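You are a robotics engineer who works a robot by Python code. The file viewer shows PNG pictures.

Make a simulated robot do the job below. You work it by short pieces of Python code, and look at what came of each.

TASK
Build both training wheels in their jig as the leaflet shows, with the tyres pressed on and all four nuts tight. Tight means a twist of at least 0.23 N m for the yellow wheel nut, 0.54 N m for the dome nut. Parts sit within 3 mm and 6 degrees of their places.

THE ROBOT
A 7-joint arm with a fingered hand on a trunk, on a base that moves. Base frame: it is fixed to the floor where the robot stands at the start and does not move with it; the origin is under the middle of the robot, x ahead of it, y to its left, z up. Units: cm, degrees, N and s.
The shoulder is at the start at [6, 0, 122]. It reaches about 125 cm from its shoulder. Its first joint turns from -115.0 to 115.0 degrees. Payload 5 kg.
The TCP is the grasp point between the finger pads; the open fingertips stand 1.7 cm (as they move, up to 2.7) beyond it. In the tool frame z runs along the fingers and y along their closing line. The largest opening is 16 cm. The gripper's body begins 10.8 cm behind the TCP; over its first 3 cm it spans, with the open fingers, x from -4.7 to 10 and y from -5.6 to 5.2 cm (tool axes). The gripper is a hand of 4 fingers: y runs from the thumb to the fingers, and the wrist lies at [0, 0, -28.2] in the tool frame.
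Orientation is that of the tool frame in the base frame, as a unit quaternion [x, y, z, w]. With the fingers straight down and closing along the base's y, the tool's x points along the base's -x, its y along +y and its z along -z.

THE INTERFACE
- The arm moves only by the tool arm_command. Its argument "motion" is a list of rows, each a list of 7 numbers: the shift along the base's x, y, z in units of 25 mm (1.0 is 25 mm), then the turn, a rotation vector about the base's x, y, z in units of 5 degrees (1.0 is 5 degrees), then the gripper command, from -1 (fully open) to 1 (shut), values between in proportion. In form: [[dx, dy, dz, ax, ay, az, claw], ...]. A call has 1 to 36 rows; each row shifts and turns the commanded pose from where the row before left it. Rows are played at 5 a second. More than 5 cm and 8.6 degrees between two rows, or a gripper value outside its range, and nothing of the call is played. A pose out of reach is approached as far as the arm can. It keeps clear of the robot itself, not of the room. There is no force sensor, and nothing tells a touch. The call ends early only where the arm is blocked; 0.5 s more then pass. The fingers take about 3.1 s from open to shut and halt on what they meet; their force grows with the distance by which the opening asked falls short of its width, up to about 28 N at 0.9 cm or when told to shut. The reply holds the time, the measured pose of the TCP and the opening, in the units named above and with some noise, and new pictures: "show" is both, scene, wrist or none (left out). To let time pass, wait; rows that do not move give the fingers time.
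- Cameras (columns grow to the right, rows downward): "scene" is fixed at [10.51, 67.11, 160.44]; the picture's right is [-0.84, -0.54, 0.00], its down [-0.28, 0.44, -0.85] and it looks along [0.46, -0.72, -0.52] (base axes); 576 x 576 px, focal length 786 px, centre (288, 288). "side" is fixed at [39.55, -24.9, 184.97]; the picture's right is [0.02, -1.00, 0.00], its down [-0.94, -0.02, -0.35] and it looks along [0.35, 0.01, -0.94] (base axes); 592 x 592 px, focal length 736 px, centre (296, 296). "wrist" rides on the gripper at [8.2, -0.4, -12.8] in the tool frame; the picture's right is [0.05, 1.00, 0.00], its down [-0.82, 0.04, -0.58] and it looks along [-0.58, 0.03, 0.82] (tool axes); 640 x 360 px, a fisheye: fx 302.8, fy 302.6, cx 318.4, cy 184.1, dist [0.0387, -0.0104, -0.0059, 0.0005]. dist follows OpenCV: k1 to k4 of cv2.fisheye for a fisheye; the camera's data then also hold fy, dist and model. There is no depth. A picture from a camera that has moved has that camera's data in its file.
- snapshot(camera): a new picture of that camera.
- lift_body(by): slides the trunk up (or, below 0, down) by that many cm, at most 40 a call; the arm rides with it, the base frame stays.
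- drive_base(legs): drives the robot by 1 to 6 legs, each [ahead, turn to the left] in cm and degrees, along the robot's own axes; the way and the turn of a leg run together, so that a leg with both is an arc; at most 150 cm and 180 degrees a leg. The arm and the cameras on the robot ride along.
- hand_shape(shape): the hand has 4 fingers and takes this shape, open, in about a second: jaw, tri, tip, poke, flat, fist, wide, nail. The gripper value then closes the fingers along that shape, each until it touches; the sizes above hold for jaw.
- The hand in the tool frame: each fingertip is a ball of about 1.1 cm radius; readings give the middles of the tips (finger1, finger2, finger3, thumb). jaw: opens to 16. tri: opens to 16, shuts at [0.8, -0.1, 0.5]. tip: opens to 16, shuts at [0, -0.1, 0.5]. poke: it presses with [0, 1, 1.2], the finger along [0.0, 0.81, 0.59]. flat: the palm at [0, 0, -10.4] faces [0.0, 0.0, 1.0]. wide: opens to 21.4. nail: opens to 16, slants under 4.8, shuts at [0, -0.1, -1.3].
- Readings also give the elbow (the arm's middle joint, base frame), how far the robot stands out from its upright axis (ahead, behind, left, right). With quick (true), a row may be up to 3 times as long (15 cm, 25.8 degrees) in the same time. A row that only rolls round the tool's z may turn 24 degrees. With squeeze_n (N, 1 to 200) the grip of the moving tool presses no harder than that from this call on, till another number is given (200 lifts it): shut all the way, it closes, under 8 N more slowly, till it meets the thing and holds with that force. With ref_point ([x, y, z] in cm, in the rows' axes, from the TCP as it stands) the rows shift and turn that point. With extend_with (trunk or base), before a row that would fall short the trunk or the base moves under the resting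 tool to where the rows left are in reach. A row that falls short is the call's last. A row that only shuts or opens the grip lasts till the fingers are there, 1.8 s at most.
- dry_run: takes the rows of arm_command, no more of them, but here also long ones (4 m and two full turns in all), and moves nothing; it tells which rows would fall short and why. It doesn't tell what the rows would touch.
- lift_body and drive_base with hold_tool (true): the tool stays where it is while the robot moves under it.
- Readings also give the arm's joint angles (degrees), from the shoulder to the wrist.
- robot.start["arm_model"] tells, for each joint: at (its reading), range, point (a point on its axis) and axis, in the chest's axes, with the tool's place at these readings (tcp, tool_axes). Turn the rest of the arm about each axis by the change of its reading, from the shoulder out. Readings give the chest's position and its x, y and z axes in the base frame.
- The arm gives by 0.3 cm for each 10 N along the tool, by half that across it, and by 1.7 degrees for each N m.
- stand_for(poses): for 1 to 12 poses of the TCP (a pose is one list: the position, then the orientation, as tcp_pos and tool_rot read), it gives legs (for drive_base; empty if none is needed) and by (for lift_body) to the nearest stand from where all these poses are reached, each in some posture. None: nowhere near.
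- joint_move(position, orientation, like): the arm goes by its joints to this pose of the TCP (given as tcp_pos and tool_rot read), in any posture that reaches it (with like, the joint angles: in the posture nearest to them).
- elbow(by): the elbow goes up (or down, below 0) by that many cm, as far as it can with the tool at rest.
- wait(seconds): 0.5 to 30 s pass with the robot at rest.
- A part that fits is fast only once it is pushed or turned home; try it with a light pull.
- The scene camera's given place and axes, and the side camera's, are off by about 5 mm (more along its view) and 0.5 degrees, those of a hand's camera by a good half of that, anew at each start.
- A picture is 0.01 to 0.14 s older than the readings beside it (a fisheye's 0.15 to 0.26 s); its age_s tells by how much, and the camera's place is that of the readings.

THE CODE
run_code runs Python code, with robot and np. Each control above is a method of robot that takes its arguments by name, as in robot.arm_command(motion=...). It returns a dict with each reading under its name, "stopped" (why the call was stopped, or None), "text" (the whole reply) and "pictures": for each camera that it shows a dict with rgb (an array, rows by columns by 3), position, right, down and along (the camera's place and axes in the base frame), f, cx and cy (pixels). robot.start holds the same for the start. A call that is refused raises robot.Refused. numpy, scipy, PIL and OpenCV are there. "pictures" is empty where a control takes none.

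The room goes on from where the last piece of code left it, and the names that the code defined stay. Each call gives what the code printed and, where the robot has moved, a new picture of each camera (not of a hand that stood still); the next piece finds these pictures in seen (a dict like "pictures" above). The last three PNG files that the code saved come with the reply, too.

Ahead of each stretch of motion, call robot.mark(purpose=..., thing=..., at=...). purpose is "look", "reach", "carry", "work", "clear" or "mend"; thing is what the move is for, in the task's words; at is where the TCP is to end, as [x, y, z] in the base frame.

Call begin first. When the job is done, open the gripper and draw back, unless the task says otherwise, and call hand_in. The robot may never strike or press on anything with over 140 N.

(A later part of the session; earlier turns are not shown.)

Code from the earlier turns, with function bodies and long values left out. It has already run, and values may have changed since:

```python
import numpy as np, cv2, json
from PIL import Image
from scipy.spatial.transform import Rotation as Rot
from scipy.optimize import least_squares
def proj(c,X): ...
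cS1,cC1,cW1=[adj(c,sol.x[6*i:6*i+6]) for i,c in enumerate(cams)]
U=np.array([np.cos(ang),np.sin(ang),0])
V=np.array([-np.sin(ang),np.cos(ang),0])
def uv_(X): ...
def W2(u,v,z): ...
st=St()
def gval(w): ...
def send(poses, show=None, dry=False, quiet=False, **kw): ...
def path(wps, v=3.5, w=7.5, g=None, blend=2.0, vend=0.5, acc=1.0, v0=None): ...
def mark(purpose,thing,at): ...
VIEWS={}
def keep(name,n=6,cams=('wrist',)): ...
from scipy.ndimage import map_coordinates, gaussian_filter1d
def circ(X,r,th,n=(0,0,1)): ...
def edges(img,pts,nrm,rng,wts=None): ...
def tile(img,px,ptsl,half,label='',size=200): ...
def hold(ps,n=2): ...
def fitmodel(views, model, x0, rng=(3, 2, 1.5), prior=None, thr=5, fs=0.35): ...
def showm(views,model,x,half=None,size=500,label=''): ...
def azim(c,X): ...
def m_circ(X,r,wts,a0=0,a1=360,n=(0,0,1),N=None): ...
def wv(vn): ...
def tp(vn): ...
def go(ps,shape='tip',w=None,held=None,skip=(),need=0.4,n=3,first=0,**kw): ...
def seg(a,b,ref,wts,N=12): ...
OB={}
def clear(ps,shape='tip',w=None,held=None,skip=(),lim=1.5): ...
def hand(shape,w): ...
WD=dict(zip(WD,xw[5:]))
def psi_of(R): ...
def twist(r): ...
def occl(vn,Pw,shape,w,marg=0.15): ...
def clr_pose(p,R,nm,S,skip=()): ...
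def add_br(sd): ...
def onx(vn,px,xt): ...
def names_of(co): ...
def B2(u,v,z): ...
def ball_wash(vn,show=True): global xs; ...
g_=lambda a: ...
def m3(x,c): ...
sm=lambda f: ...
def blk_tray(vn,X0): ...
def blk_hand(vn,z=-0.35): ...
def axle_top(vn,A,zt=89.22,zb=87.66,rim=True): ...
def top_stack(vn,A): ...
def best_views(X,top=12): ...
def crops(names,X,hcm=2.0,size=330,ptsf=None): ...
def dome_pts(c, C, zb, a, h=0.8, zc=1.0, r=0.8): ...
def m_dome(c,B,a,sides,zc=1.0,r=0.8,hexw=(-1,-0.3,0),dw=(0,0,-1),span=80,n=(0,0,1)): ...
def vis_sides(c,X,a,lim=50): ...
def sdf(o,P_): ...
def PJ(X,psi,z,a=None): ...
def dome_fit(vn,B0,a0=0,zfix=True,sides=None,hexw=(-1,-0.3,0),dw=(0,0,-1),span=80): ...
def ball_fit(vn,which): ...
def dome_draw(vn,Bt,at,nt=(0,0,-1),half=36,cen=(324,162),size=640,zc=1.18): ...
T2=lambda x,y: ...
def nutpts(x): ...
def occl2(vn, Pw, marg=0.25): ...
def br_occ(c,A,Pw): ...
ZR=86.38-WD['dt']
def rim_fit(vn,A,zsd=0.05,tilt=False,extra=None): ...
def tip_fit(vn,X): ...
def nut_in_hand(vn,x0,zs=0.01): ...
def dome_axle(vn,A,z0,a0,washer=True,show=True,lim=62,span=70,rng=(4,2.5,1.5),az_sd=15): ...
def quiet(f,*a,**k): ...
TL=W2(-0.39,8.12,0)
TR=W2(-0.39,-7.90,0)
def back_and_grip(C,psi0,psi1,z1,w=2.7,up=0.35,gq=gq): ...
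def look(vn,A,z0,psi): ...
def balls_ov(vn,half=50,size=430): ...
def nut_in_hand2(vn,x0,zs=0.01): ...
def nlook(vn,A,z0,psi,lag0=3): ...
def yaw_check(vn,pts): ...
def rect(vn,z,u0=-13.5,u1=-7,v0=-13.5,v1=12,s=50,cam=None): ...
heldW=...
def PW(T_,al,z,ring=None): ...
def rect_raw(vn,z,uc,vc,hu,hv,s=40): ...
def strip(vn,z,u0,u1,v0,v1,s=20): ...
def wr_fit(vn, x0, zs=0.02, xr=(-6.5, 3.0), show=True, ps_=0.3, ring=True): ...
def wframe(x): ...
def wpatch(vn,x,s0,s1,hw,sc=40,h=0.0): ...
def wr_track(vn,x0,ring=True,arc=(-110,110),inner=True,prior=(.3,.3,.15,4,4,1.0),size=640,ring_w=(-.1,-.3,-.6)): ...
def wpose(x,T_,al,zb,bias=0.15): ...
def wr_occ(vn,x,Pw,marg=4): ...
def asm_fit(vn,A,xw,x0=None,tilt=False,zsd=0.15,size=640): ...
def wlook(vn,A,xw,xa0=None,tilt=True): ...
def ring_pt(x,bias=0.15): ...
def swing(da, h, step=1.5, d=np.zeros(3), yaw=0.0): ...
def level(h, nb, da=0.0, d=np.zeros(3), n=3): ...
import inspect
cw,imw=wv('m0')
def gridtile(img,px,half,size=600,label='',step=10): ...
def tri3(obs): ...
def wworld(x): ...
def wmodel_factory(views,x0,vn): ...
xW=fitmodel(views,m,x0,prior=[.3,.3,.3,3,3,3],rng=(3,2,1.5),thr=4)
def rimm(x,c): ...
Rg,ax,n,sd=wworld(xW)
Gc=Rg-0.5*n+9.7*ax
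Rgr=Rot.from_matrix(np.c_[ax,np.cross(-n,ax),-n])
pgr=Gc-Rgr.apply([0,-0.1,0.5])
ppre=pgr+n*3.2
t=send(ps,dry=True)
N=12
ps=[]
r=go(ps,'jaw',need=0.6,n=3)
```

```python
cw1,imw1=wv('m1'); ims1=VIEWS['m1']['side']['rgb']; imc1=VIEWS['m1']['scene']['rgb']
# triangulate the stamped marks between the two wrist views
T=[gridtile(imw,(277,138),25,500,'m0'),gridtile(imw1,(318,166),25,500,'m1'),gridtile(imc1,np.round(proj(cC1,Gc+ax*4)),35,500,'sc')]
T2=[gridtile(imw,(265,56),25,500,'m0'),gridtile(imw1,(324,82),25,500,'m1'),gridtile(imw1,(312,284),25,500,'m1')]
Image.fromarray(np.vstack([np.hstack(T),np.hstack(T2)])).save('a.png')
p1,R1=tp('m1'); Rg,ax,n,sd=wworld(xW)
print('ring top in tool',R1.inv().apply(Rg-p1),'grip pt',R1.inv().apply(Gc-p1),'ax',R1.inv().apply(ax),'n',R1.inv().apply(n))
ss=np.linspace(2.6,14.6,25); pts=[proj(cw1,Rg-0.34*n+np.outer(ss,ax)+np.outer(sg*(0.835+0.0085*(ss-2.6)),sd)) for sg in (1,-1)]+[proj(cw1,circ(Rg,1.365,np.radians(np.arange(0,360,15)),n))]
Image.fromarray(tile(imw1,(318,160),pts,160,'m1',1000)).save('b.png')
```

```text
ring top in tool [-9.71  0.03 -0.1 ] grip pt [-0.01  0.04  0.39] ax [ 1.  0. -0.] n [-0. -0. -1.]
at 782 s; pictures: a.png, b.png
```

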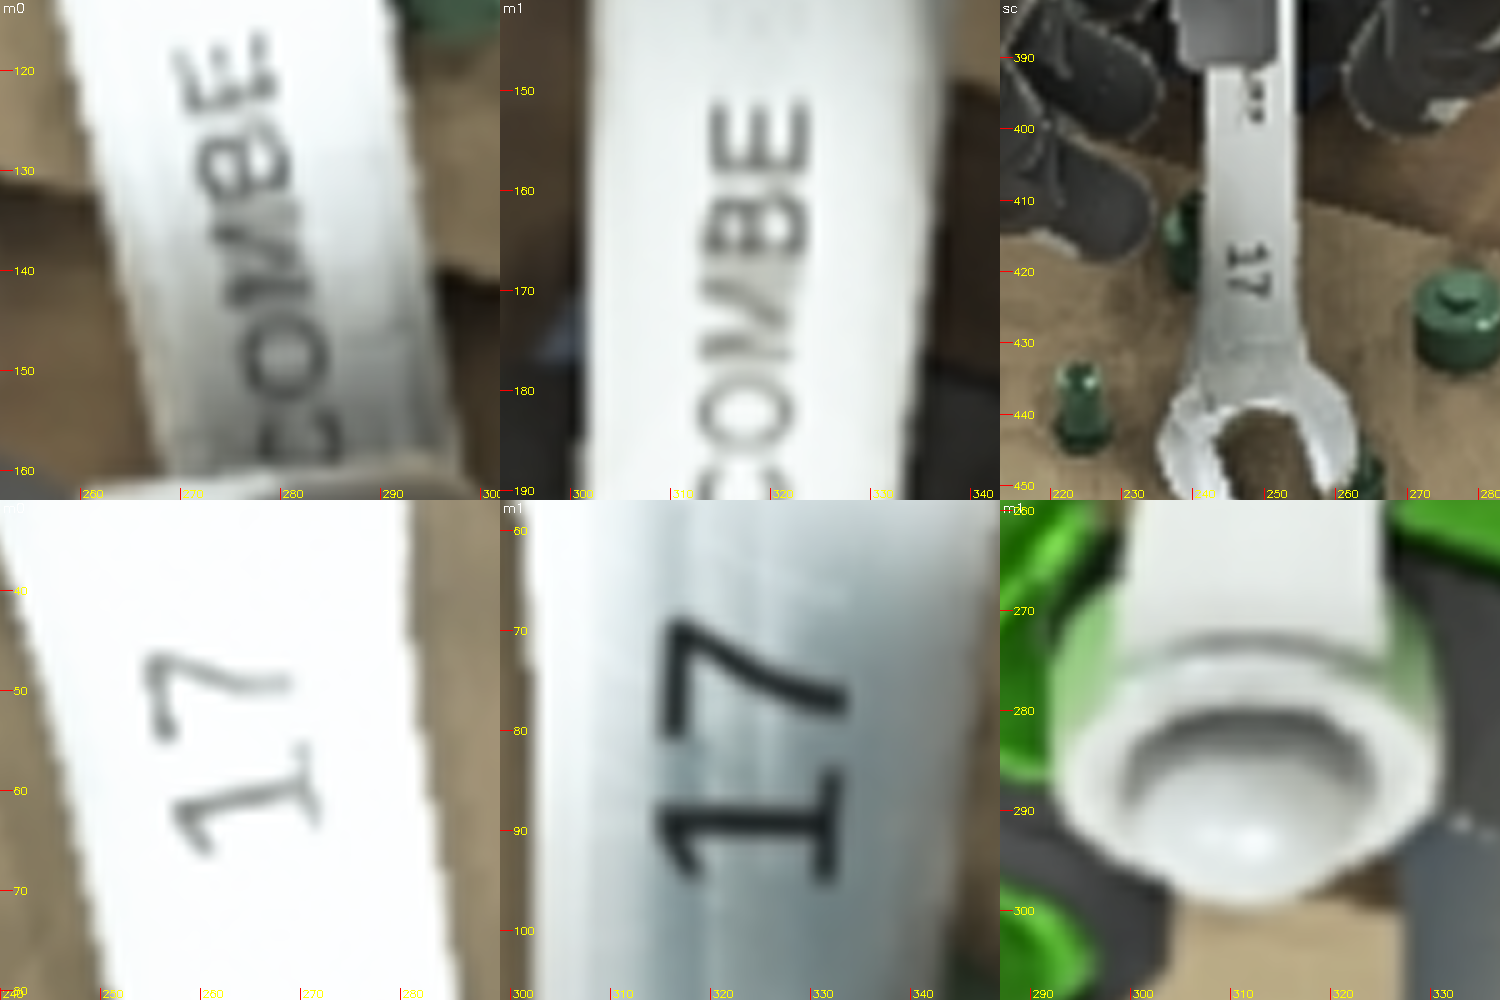

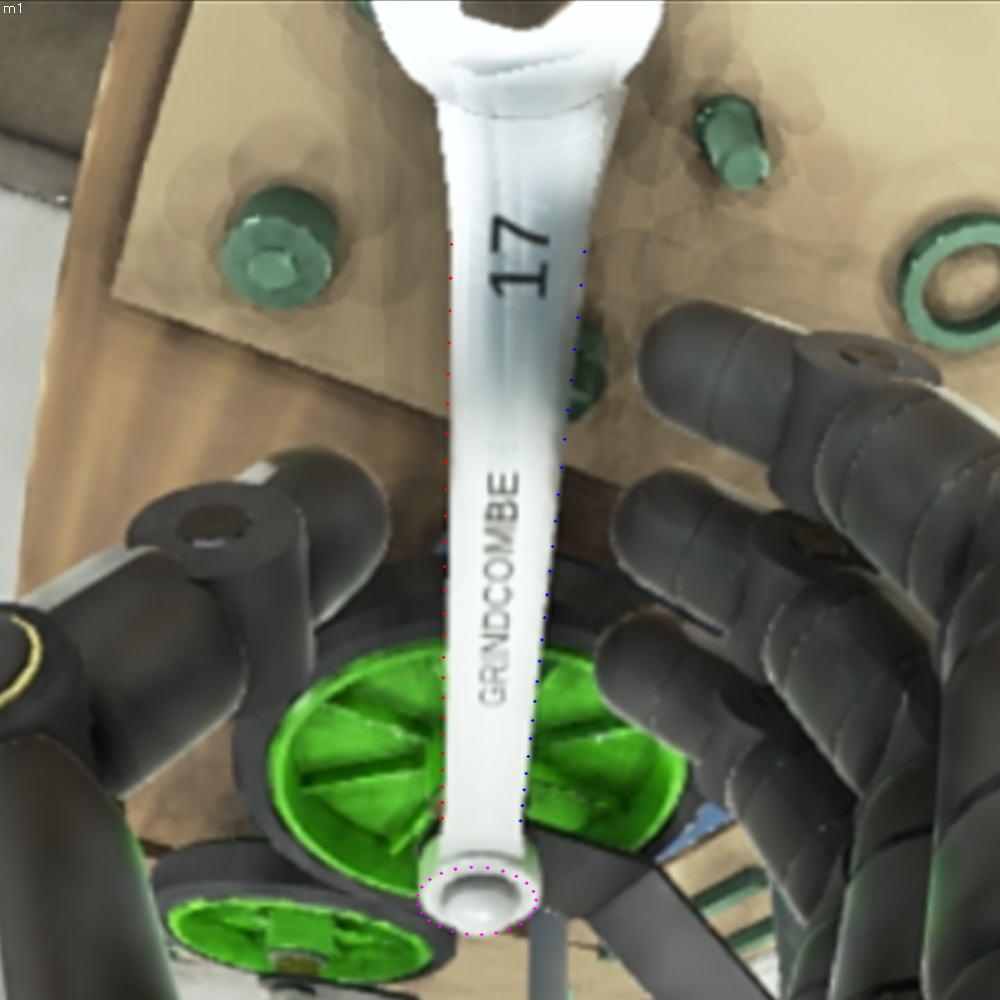

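```python
for nm_,obs in (('1',[(cw,(263.8,60.6)),(cw1,(323.5,89.2))]),('1s',[(cw,(263.8,60.6)),(cw1,(323.5,89.2)),(cS1,(148.2,399.6))]),('7',[(cw,(255.3,47.2)),(cw1,(316.5,69.7))]),('O',[(cw,(280.5,148.5)),(cw1,(317.6,182.2))]),('ring',[(cw,(307.7,278.3)),(cw1,(311.7,286.6))])):
    X,res=tri3(obs); print(nm_,uv_(X),'tool',R1.inv().apply(X-p1),'s',(X-Rg)@ax,res)
print(uv_(p1),uv_(st.p))
```

```text
1 [-6.2  21.91 84.83] tool [4.39 0.04 0.31] s 14.099738111981898 [[0.5, -0.3], [-0.7, 0.2]]
1s [-6.16 21.82 84.66] tool [4.34 0.04 0.49] s 14.05345007940472 [[1.1, 0.8], [-0.8, -0.0], [-0.3, 0.3]]
7 [-6.84 22.49 84.49] tool [ 5.24 -0.32  0.43] s 14.957353488724516 [[0.4, -0.2], [-0.6, 0.2]]
O [-4.2  17.4  86.16] tool [-0.72  0.04  0.35] s 8.99745711281712 [[0.5, -0.3], [-0.6, 0.2]]
ring [-0.69  9.57 88.83] tool [-9.7   0.07  0.08] s 0.014121095583529296 [[0.6, -0.3], [-0.6, 0.2]]
[-4.55 18.11 86.31] [-4.42 18.18 86.41]
at 782 s; pictures: none, as the robot has not moved
```

```python
r=send([(st.p,st.R,1.0)]*2,show='wrist',squeeze_n=14)
keep('m2',8); print(r['fingertips'],VIEWS['m2']['r']['width'],twist(r))
Image.fromarray(cv2.resize(VIEWS['m2']['wrist']['rgb'],None,fx=2,fy=2,interpolation=cv2.INTER_CUBIC)).save('a.png')
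```

```text
t 784.3 stop None bench [-4.51 18.13 86.3 ] err [-0.08 -0.06 -0.11] rerr [-0.09  0.02  0.04] w 1.58 q [-40.2, 40.1, -23.7, 138.6, -11.3, 1.3, -1.1] elbow [-16.5   35.52 157.64]
[[2.96, 1.72, 0.58], [-0.04, 1.69, 0.54], [-3.06, 1.7, 0.62], [-0.05, -1.94, 0.29]] 1.58 [-0.04  0.13  0.01]
at 784 s; pictures: scene, wrist, side, a.png
```

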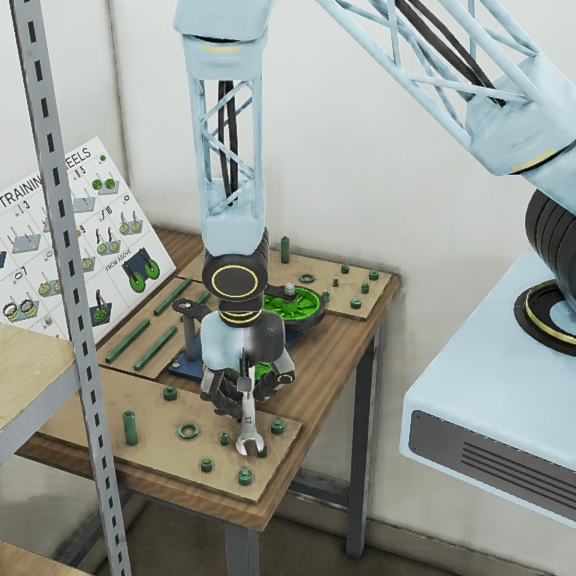

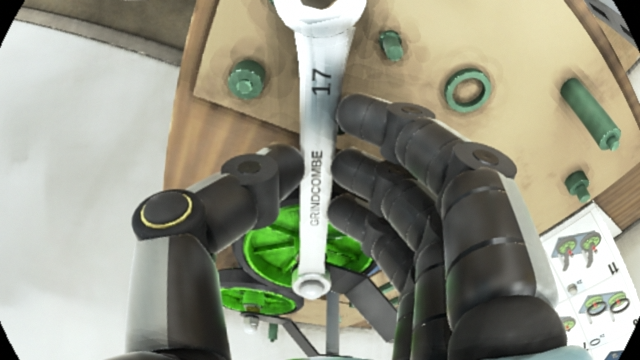

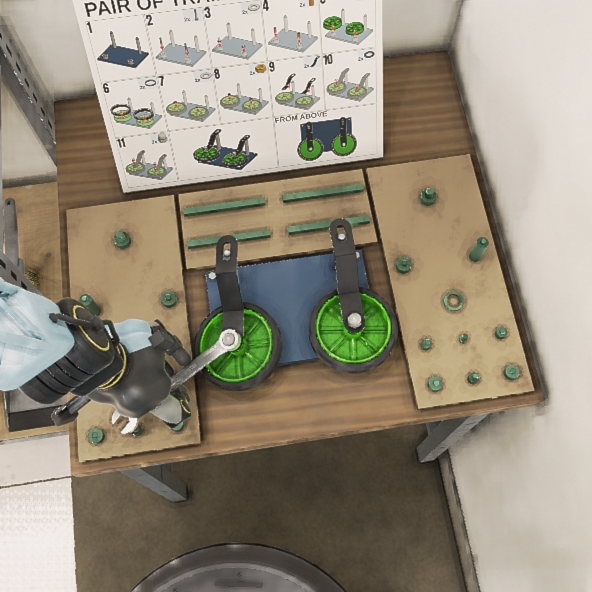

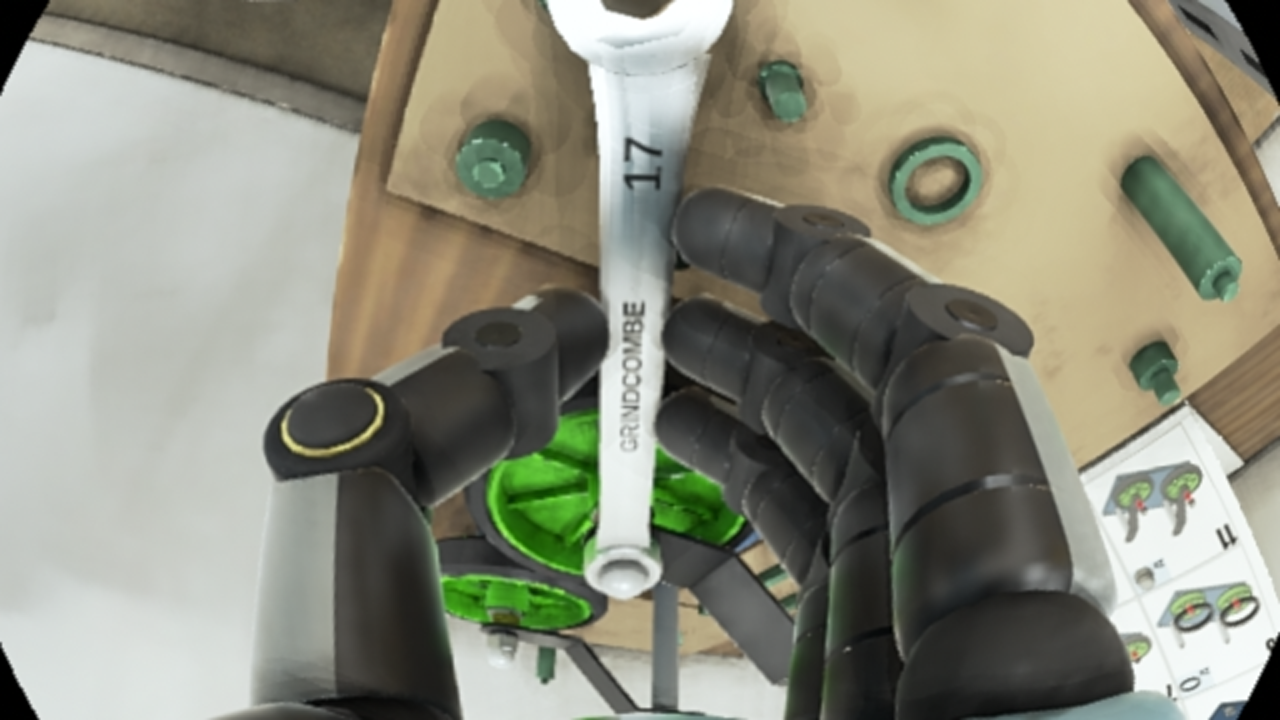

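```python
keep('m2f',10,cams=('side','scene')); ims2=VIEWS['m2f']['side']['rgb']; imc2=VIEWS['m2f']['scene']['rgb']
print([k for k in VIEWS if 'side' in VIEWS[k]][-12:])
pin=W2(10.65,8.0,92.2); 
A_=[gridtile(g_(ims2),np.round(proj(cS1,W2(6,8.3,90))),65,700,'L'),gridtile(g_(ims2),np.round(proj(cS1,W2(6,-8,90))),65,700,'R')]
B_=[gridtile(g_(ims2),np.round(proj(cS1,pin)),22,700,'L'),gridtile(g_(imc2),np.round(proj(cC1,pin)),30,700,'L scene')]
Image.fromarray(np.vstack([np.hstack(A_),np.hstack(B_)])).save('a.png'); print(proj(cS1,pin),proj(cC1,pin))
```

```text
['k2b', 'swL9', 'd0', 'd4s', 'd6s', 'e1', 'f4', 'g6', 'g8s', 'm0', 'm1', 'm2f']
[228.01 252.94] [188.48 303.99]
at 784 s; pictures: a.png
```

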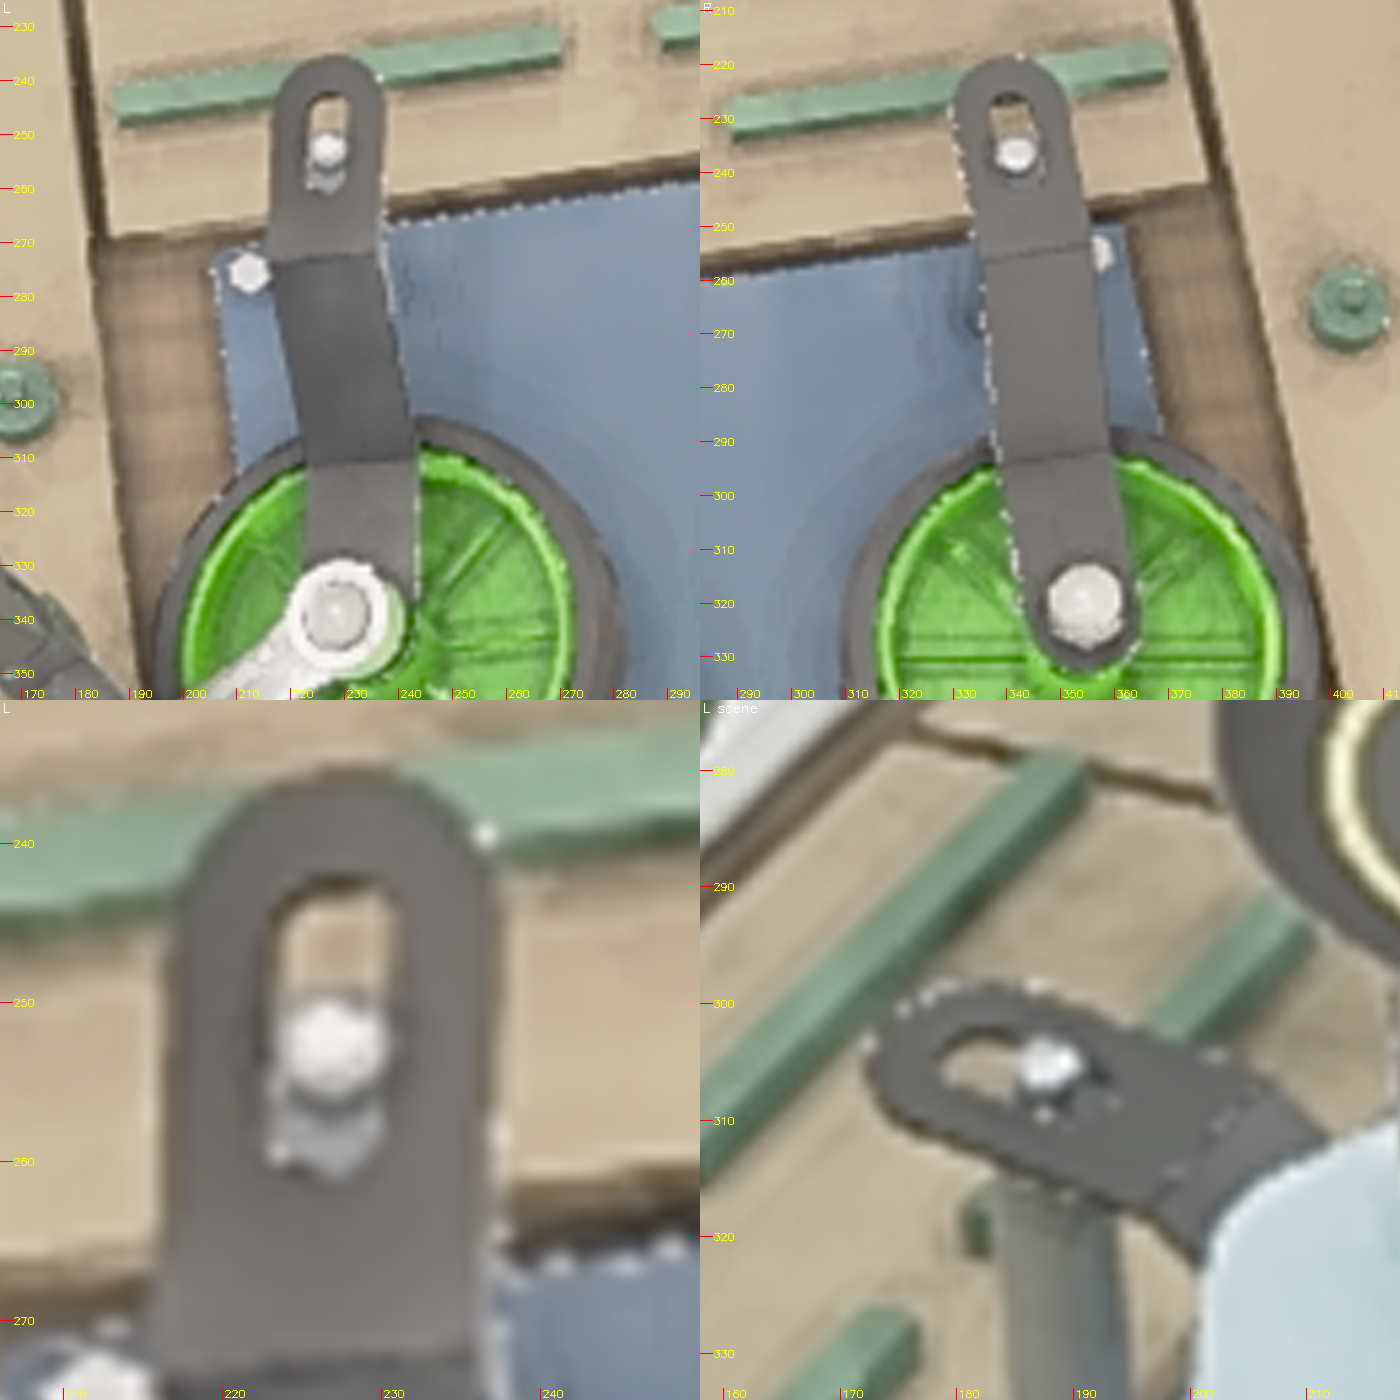

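```python
ONE=[14.08,0.0]   # stem of the stamped 1, along the handle from the ring
def one_px(vn,x):
    c,im=wv(vn); p,R=tp(vn); Rg,ax,n,sd=wframe(x); g=im.astype(np.float32).mean(2)
    ds=np.arange(-1.2,1.2,0.02); best=[]
    tt=np.linspace(-0.25,0.25,9)
    P_=Rg+(ONE[0]+ds)[:,None,None]*ax+tt[None,:,None]*sd
    q=proj(c,p+R.apply(P_.reshape(-1,3))).reshape(len(ds),len(tt),2)
    v=cv2.remap(g,q[...,0].astype(np.float32),q[...,1].astype(np.float32),cv2.INTER_CUBIC).max(1)
    r=gaussian_filter1d(v,2.5,order=2); i=np.argmax(r[5:-5])+5
    return q[i,4],r[i],ds[i]
def jw(vn,x0,prior=(.4,.4,.06,4,3,0.5),size=430,ring=True):
    c,im=wv(vn); p,R=tp(vn); x=np.array(x0,float); x00=x.copy(); W=lambda P_:p+R.apply(P_)
    ss=np.r_[np.linspace(2.6,5.0,8),np.linspace(10.9,14.6,14),np.linspace(5.3,8.2,8)]
    def mod(x):
        Rg,ax,n,sd=wframe(x); o=[]
        for sg in (1,-1):
            s_=ss if (sg*sd)[1]<0 else np.r_[np.linspace(2.6,4.6,8),np.linspace(13.9,14.8,6)]
            Pc=Rg+np.outer(s_,ax)-0.04*n; o.append((W(Pc+np.outer(sg*(0.80+0.0085*(s_-2.6)),sd)),np.tile(R.apply(ax),(len(s_),1)),W(Pc),(-.1,-.3,-.6)))
        th=np.radians(np.r_[np.linspace(75,135,8),np.linspace(-135,-75,8)] if ring=='on' else np.linspace(75,285,24))
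        e=lambda th,r:Rg+0.3*n+r*(np.outer(np.cos(th),ax)+np.outer(np.sin(th),sd))
        o.append((W(e(th,1.33)),R.apply(e(th+1e-3,1.33)-e(th,1.33))*1e3,np.tile(W(Rg+0.3*n),(len(th),1)),(-.1,-.3,-.6)))
        th=np.radians(np.linspace(-70,70,14))
        o.append((W(e(th,0.97)),R.apply(e(th+1e-3,1)-e(th,1))*1e3,np.tile(W(Rg+0.3*n),(len(th),1)),(.3,.4,.3)))
        return o
    for g in (5,3,1.5):
        data=[]
        for (P_,Tn,ref,wts) in mod(x):
            q=proj(c,P_); t=proj(c,P_+1e-3*Tn)-q; t/=np.linalg.norm(t,axis=1,keepdims=True); nr=np.stack([t[:,1],-t[:,0]],1); nr*=np.sign(np.sum(nr*(q-proj(c,ref)),1))[:,None]
            e,m,ok=edges(im,q,nr,g,wts); data.append((e,nr,ok&(m>4)))
        q1,s1,_=one_px(vn,x)
        def f(x):
            r=[np.sum((proj(c,P_[ok])-e[ok])*nr[ok],1) for (P_,_,_,_),(e,nr,ok) in zip(mod(x),data)]
            Rg,ax,n,sd=wframe(x); r.append(np.repeat((proj(c,W(Rg+ONE[0]*ax))-q1)[1]*0.5,6)); r.append((x-x00)/np.array(prior)*0.3)
            return np.concatenate(r)
        s=least_squares(f,x,loss='cauchy',f_scale=0.5); x=s.x
    pts=[proj(c,m[0]) for m in mod(x)]+[q1]
    print(vn,'wrench in hand',np.round(x,2).tolist(),'mad %.2f'%np.median(np.abs(s.fun[:-6])),'one %.2f'%s1)
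    return x,tile(im,(318,190),pts,135,vn,size)
x1,t1=jw('m1',[-9.70,0.04,0.28,0,0,0],ring='on',size=700); x2,t2=jw('m2',[-9.70,-0.1,0.28,-1,0,0],ring='on',size=700)
Image.fromarray(np.hstack([t1,t2])).save('a.png')
print(wframe(x1)[0]+0.3*wframe(x1)[2],wframe(x2)[0]+0.3*wframe(x2)[2])
```

```text
m1 wrench in hand [-9.45, 0.07, -0.19, -0.12, -1.92, 1.56] mad 0.20 one 6.80
m2 wrench in hand [-9.57, -0.03, 0.1, -0.62, -0.63, 1.63] mad 0.20 one 7.44
[-9.46  0.09 -0.17] [-9.57  0.08 -0.1 ]
at 784 s; pictures: a.png
```

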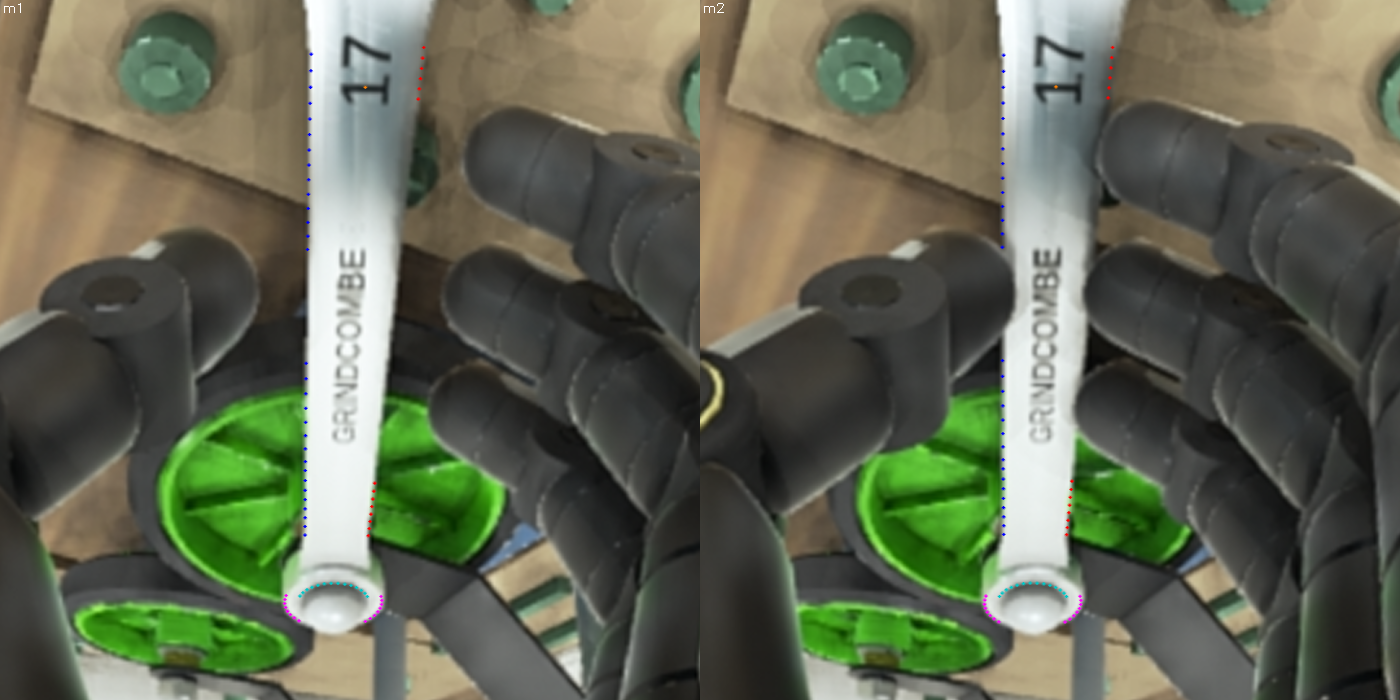

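```python
src=inspect.getsource(jw).replace('0.80+0.0085','0.835+0.0085').replace('1.33','1.365').replace('prior=(.4,.4,.06,4,3,0.5)','prior=(.4,.4,.015,4,3,0.15)')
JW_SRC=src; exec(src)
x1,t1=jw('m1',[-9.70,0.04,0.28,0,0,0],ring='on',size=700); x2,t2=jw('m2',[-9.70,-0.1,0.28,-1,0,0],ring='on',size=700)
print(wframe(x1)[0]+0.3*wframe(x1)[2],wframe(x2)[0]+0.3*wframe(x2)[2])
Image.fromarray(np.hstack([t1,t2])).save('a.png')
print(TL,uv_(TL))
XJ=np.array([-9.70,x2[1],0.28,x2[3],0,0.0])
hJ=ring_pt(XJ,bias=0.15)
p2,R2=tp('m2'); print('ring mid now (cmd frame)',uv_(st.p+st.R.apply(hJ)),'(measured)',uv_(p2+R2.apply(hJ)))
pL,RL=wpose(XJ,TL,117,88.0); print(uv_(pL),psi_of(RL),uv_(pL+RL.apply(hJ)))
```

```text
m1 wrench in hand [-9.65, 0.09, 0.27, -0.04, -0.03, 0.13] mad 0.28 one 6.60
m2 wrench in hand [-9.65, -0.01, 0.28, -0.52, 0.08, 0.1] mad 0.22 one 7.26
[-9.65  0.09 -0.02] [-9.65  0.08 -0.03]
[ 69.66 -16.38   0.  ] [-0.39  8.12  0.  ]
ring mid now (cmd frame) [-0.45  9.33 88.29] (measured) [-0.54  9.29 88.19]
[-4.85 16.9  88.98] -63.52044073750321 [-0.39  8.12 88.2 ]
at 784 s; pictures: a.png
```

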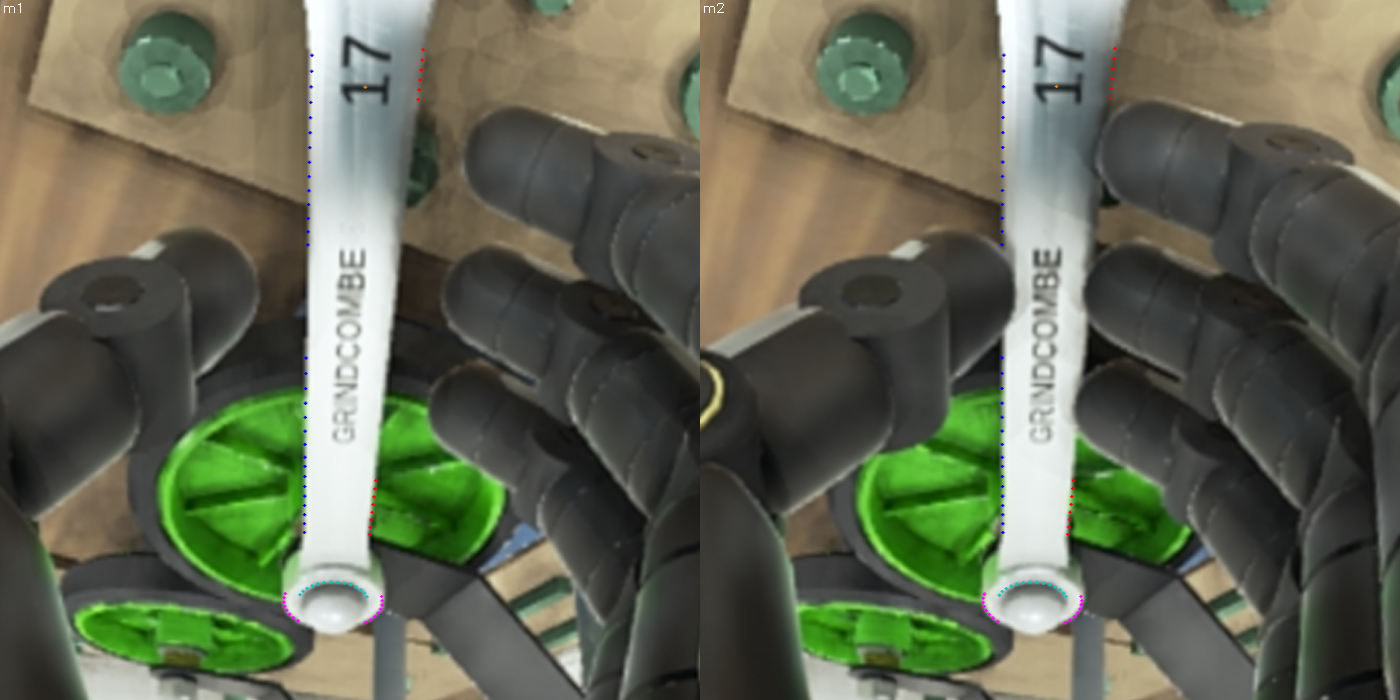

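```python
XJ=np.array([-9.65,-0.01,0.28,-0.52,0,0.0]); hJ=ring_pt(XJ)
pL,RL=wpose(XJ,TL,117,88.05)
mark('mend','left wheel upright again, wrench level',pL)
C0=st.p+st.R.apply(hJ); C1=pL+RL.apply(hJ); rv=(RL*st.R.inv()).as_rotvec(); ps=[]; N=12
for i in range(1,N+1):
    f=i/N; f=f*f*(3-2*f); g=np.clip((f-0.12)/0.88,0,1); R=Rot.from_rotvec(rv*f)*st.R; ps.append((C0+(C1-C0)*g-R.apply(hJ),R,1.0))
r=go(ps,'jaw',w=1.6,need=0.5,n=3)
keep('m3',8,cams=('wrist','side','scene')); print(r['fingertips'],twist(r))
x3,t1=jw('m3',XJ,ring='on',size=700)
ims3=VIEWS['m3']['side']['rgb']
Image.fromarray(np.hstack([t1,gridtile(g_(ims3),np.round(proj(cS1,W2(4,8.3,89))),80,700,'L')])).save('a.png')
```

```text
12 rows [((0.82, 'f13', 0), 'asmL')]
t 787.4 stop None bench [-4.92 16.8  88.88] err [-0.08 -0.08 -0.15] rerr [0.   0.15 0.03] w 1.54 q [-1.9, 32.8, 5.5, 136.8, -15.3, 11.1, -15.7] elbow [-17.73  15.36 161.78]
[[2.96, 1.72, 0.58], [-0.04, 1.69, 0.54], [-3.06, 1.7, 0.62], [-0.05, -1.94, 0.29]] [-0.1   0.05  0.07]
m3 wrench in hand [-9.61, -0.04, 0.29, -1.17, 0.15, 0.11] mad 0.27 one 6.30
at 787 s; pictures: scene, wrist, side, a.png
```

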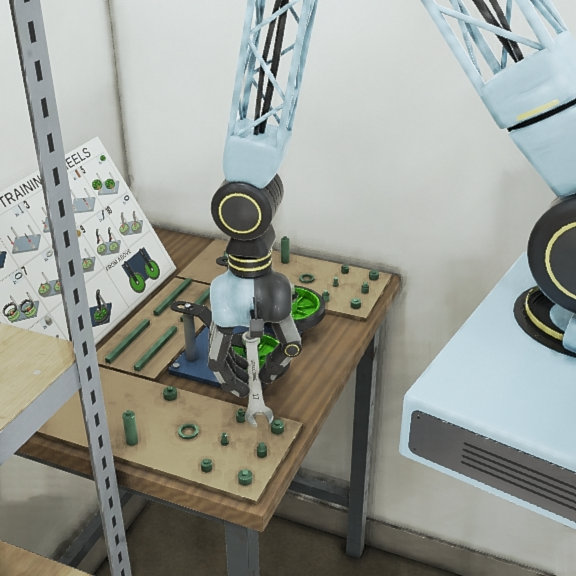

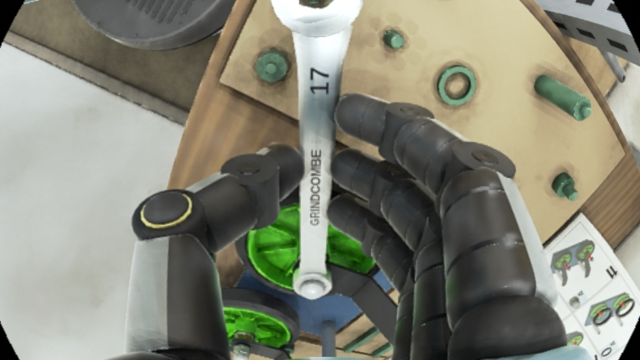

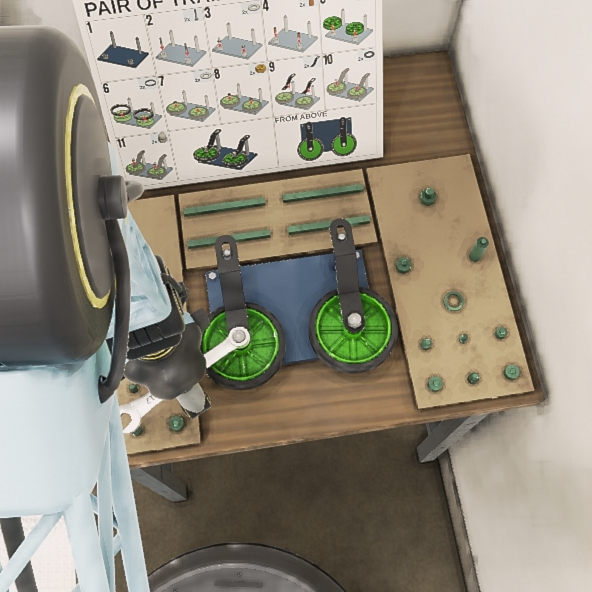

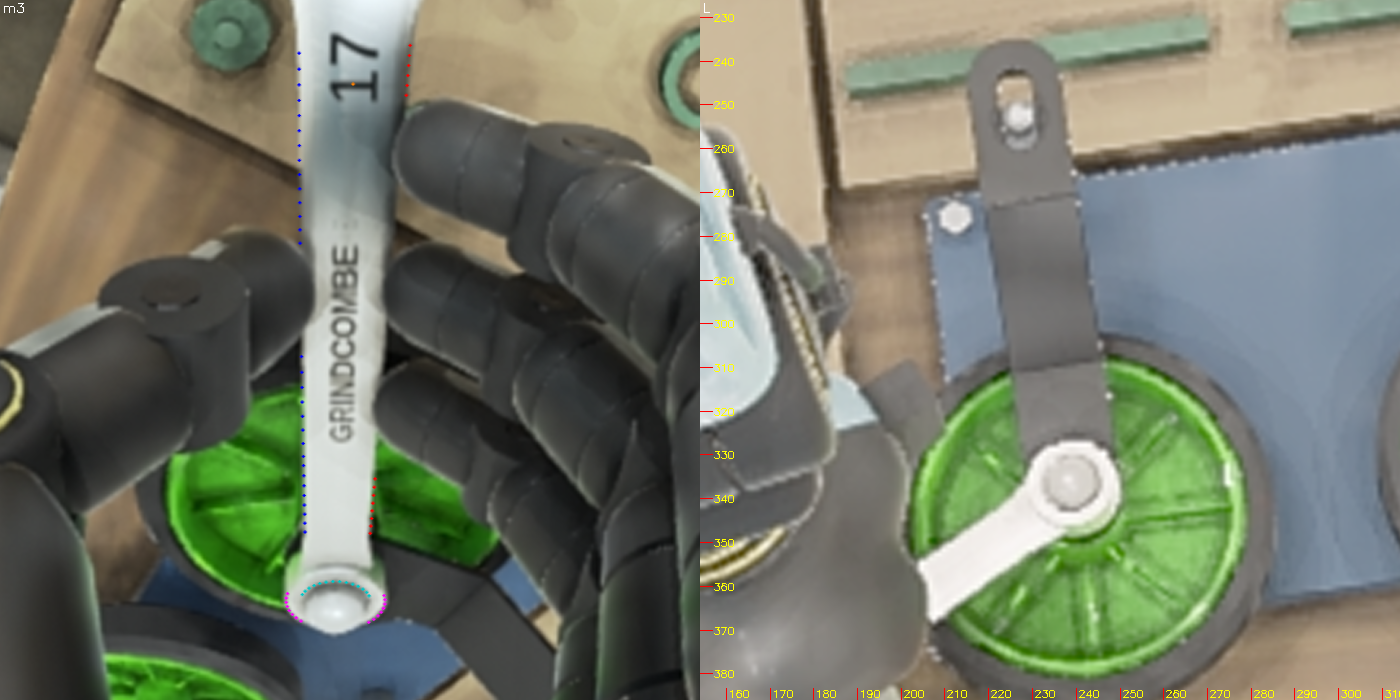

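```python
def rimS(vn,A,x0=None,skip=(),show=True,size=500):
    # rim of a wheel in the fixed side camera and, if given, the wrist camera
    im=VIEWS[vn]['side']['rgb']; a=uv_(A)
    def m(x,c):
        n=np.array([0,0,1.])+x[3]*U+x[4]*V; n/=np.linalg.norm(n); C=W2(x[0],x[1],ZR+x[2])
        return [m_circ(C,WD['rt']+0.06,(0,-1,0),a0,a1,n,N=int((a1-a0)/3)) for a0,a1 in ((28,85),(-130,-28),(150,230)) if (a0,a1) not in skip]
    x=fitmodel([(cS1,im)],m,[a[0],a[1],0,0,0],prior=[.4,.4,1e-3,1e-4,1e-4],rng=(3,1.5),thr=4)
    return x,showm([(cS1,im)],m,x,size=size,label=vn)[0]
ts=[]
for vn in ('e1','f4','g6','m3'):
    for A in (TL,TR): x,t=rimS(vn,A,size=350); ts.append(t)
Image.fromarray(np.vstack([np.hstack(ts[0::2]),np.hstack(ts[1::2])])).save('a.png')
ts=[tile(g_(VIEWS[vn]['side']['rgb']),np.round(proj(cS1,W2(4,8.3,89))),[],80,vn,700) for vn in ('g6','m3')]
Image.fromarray(np.hstack(ts)).save('b.png')
```

```text
fit n 48 mad 0.20 inl 0.73 x [-0.37, 8.172, 0.0, -0.0, 0.0] sd [0.021, 0.016, 0.001, 0.0, 0.0]
fit n 5 mad 0.32 inl 0.80 x [-0.597, -7.839, 0.0, -0.0, -0.0] sd [0.069, 0.051, 0.001, 0.0, 0.0]
fit n 47 mad 0.47 inl 0.62 x [-0.48, 8.055, 0.0, -0.0, 0.0] sd [0.02, 0.03, 0.001, 0.0, 0.0]
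fit n 79 mad 0.36 inl 0.75 x [-0.529, -7.914, 0.0, -0.0, 0.0] sd [0.016, 0.017, 0.001, 0.0, 0.0]
fit n 40 mad 0.27 inl 0.82 x [-0.409, 8.046, -0.0, 0.0, -0.0] sd [0.031, 0.021, 0.001, 0.0, 0.0]
fit n 79 mad 0.32 inl 0.68 x [-0.528, -7.926, 0.0, -0.0, 0.0] sd [0.017, 0.016, 0.001, 0.0, 0.0]
fit n 78 mad 0.41 inl 0.63 x [-0.446, 8.107, 0.0, -0.0, -0.0] sd [0.018, 0.017, 0.001, 0.0, 0.0]
fit n 79 mad 0.33 inl 0.70 x [-0.526, -7.918, 0.0, -0.0, 0.0] sd [0.016, 0.016, 0.001, 0.0, 0.0]
at 787 s; pictures: a.png, b.png
```

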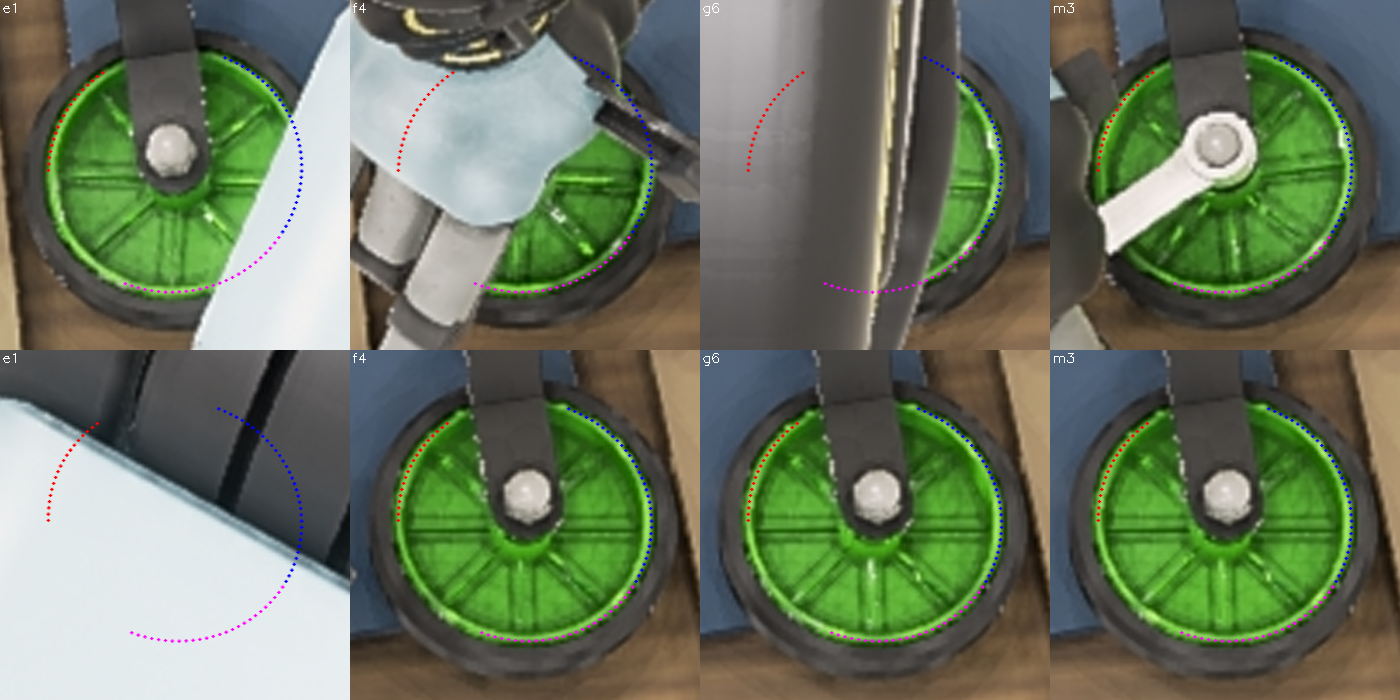

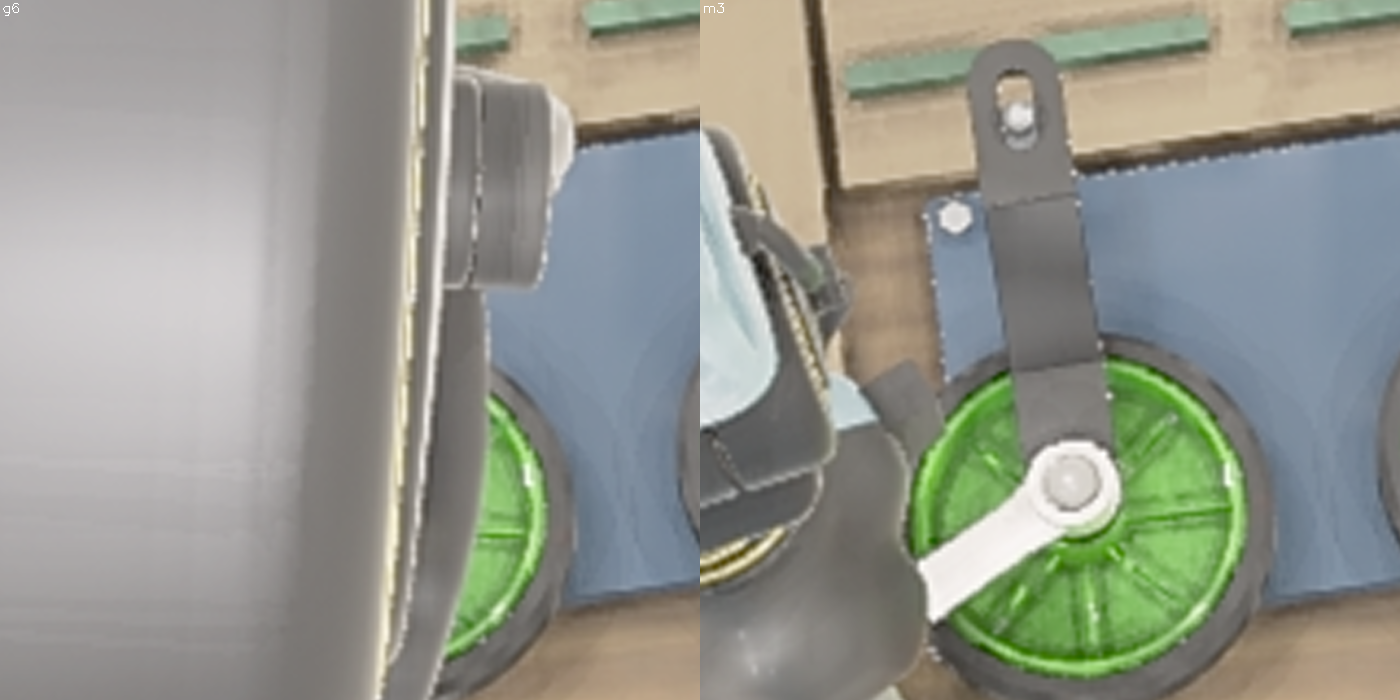

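```python
ts=[tile(g_(VIEWS[vn]['side']['rgb']),np.round(proj(cS1,pin)),[],22,vn,450) for vn in ('e1','m2f','m3')]
ts2=[tile(g_(VIEWS[vn]['scene']['rgb']),np.round(proj(cC1,pin)),[],22,vn,450) if 'scene' in VIEWS[vn] else np.zeros((450,450,3),np.uint8) for vn in ('e1','m2f','m3')]
Image.fromarray(np.vstack([np.hstack(ts),np.hstack(ts2)])).save('a.png')
def asmJ(vn,A,xw,x0=None,tilt=True,zsd=0.15,size=640,side=True):
    c,im=wv(vn); p,R=tp(vn); az=azim(c,A); A=A*[1,1,0]
    def parts(x):
        n=np.array([0,0,1.])+x[3]*U+x[4]*V; n/=np.linalg.norm(n); e1=U-n*(U@n); e1/=np.linalg.norm(e1); e2=np.cross(n,e1)
        S0=A+x[0]*U+x[1]*V+[0,0,ZR+x[2]]; at=lambda z:S0+n*(z-ZR); a=np.radians(x[5]); b1=np.cos(a)*e1+np.sin(a)*e2; b2=np.cross(n,b1)
        Bc=at(87.66); o=[m_circ(S0,WD['ri'],(0,1,0),az-80,az+80,n,N=40),m_circ(S0,WD['rt']+0.06,(0,-1,0),az+60,az+300,n,N=70)]
        nb=[]
        for sg in (1,-1):
            near=(sg*b2)@(c['pos']-Bc)>0; dn=n*(0.29 if near else 0)
            nb.append(seg(Bc+sg*1.5*b2+0.2*b1-dn,Bc+sg*1.5*b2+4.0*b1-dn,-sg*b2,(0,1,-0.3),12))
        return o,nb,at
    x0=np.zeros(6) if x0 is None else np.array(x0,float)
    o,nb,at=parts(x0); ks=[]
    for i,a in enumerate(o+nb):
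        k=~(occl(vn,a[0],'jaw',1.6,0.3)|wr_occ(vn,xw,a[0],3))
        if i<2: k&=~br_occ(c,A,a[0])
        else:
            d=a[0]-c['pos']; Y=c['pos']+d*((ZR-c['pos'][2])/d[:,2])[:,None]; k&=np.linalg.norm((Y-A)[:,:2],axis=1)<4.7
        ks.append(k)
    def m(x,c):
        o,nb,at=parts(x); return [(a[0][k],a[1][k],a[2][k],a[3]) for a,k in zip(o+nb,ks) if k.sum()]
    ts=0.03 if tilt else 1e-4
    x=fitmodel([(c,im)],m,x0,prior=[.4,.4,zsd,ts,ts,1.0],rng=(4,2.5,1.5),thr=4)
    o,nb,at=parts(x); return x,at,showm([(c,im)],m,x,size=size,label=vn)[0]
xa,at,t=asmJ('m3',TL,x3); Image.fromarray(t).save('b.png')
p,R=tp('m3'); rb=p+R.apply(ring_pt(x3,0)); print('ring',uv_(rb),'nut axis',uv_(at(88.2)))
print([k for k in VIEWS if 'scene' in VIEWS[k]][-12:])
```

```text
fit n 38 mad 0.12 inl 0.92 x [-0.115, 0.227, -0.054, -0.003, -0.012, -0.269] sd [0.05, 0.228, 0.212, 0.008, 0.008, 1.07]
ring [-0.49  8.27 88.1 ] nut axis [-0.51  8.32 88.15]
['e17', 'f4', 'g1', 'g2', 'g3', 'g4', 'g6', 'g8s', 'm0', 'm1', 'm2f', 'm3']
at 787 s; pictures: a.png, b.png
```

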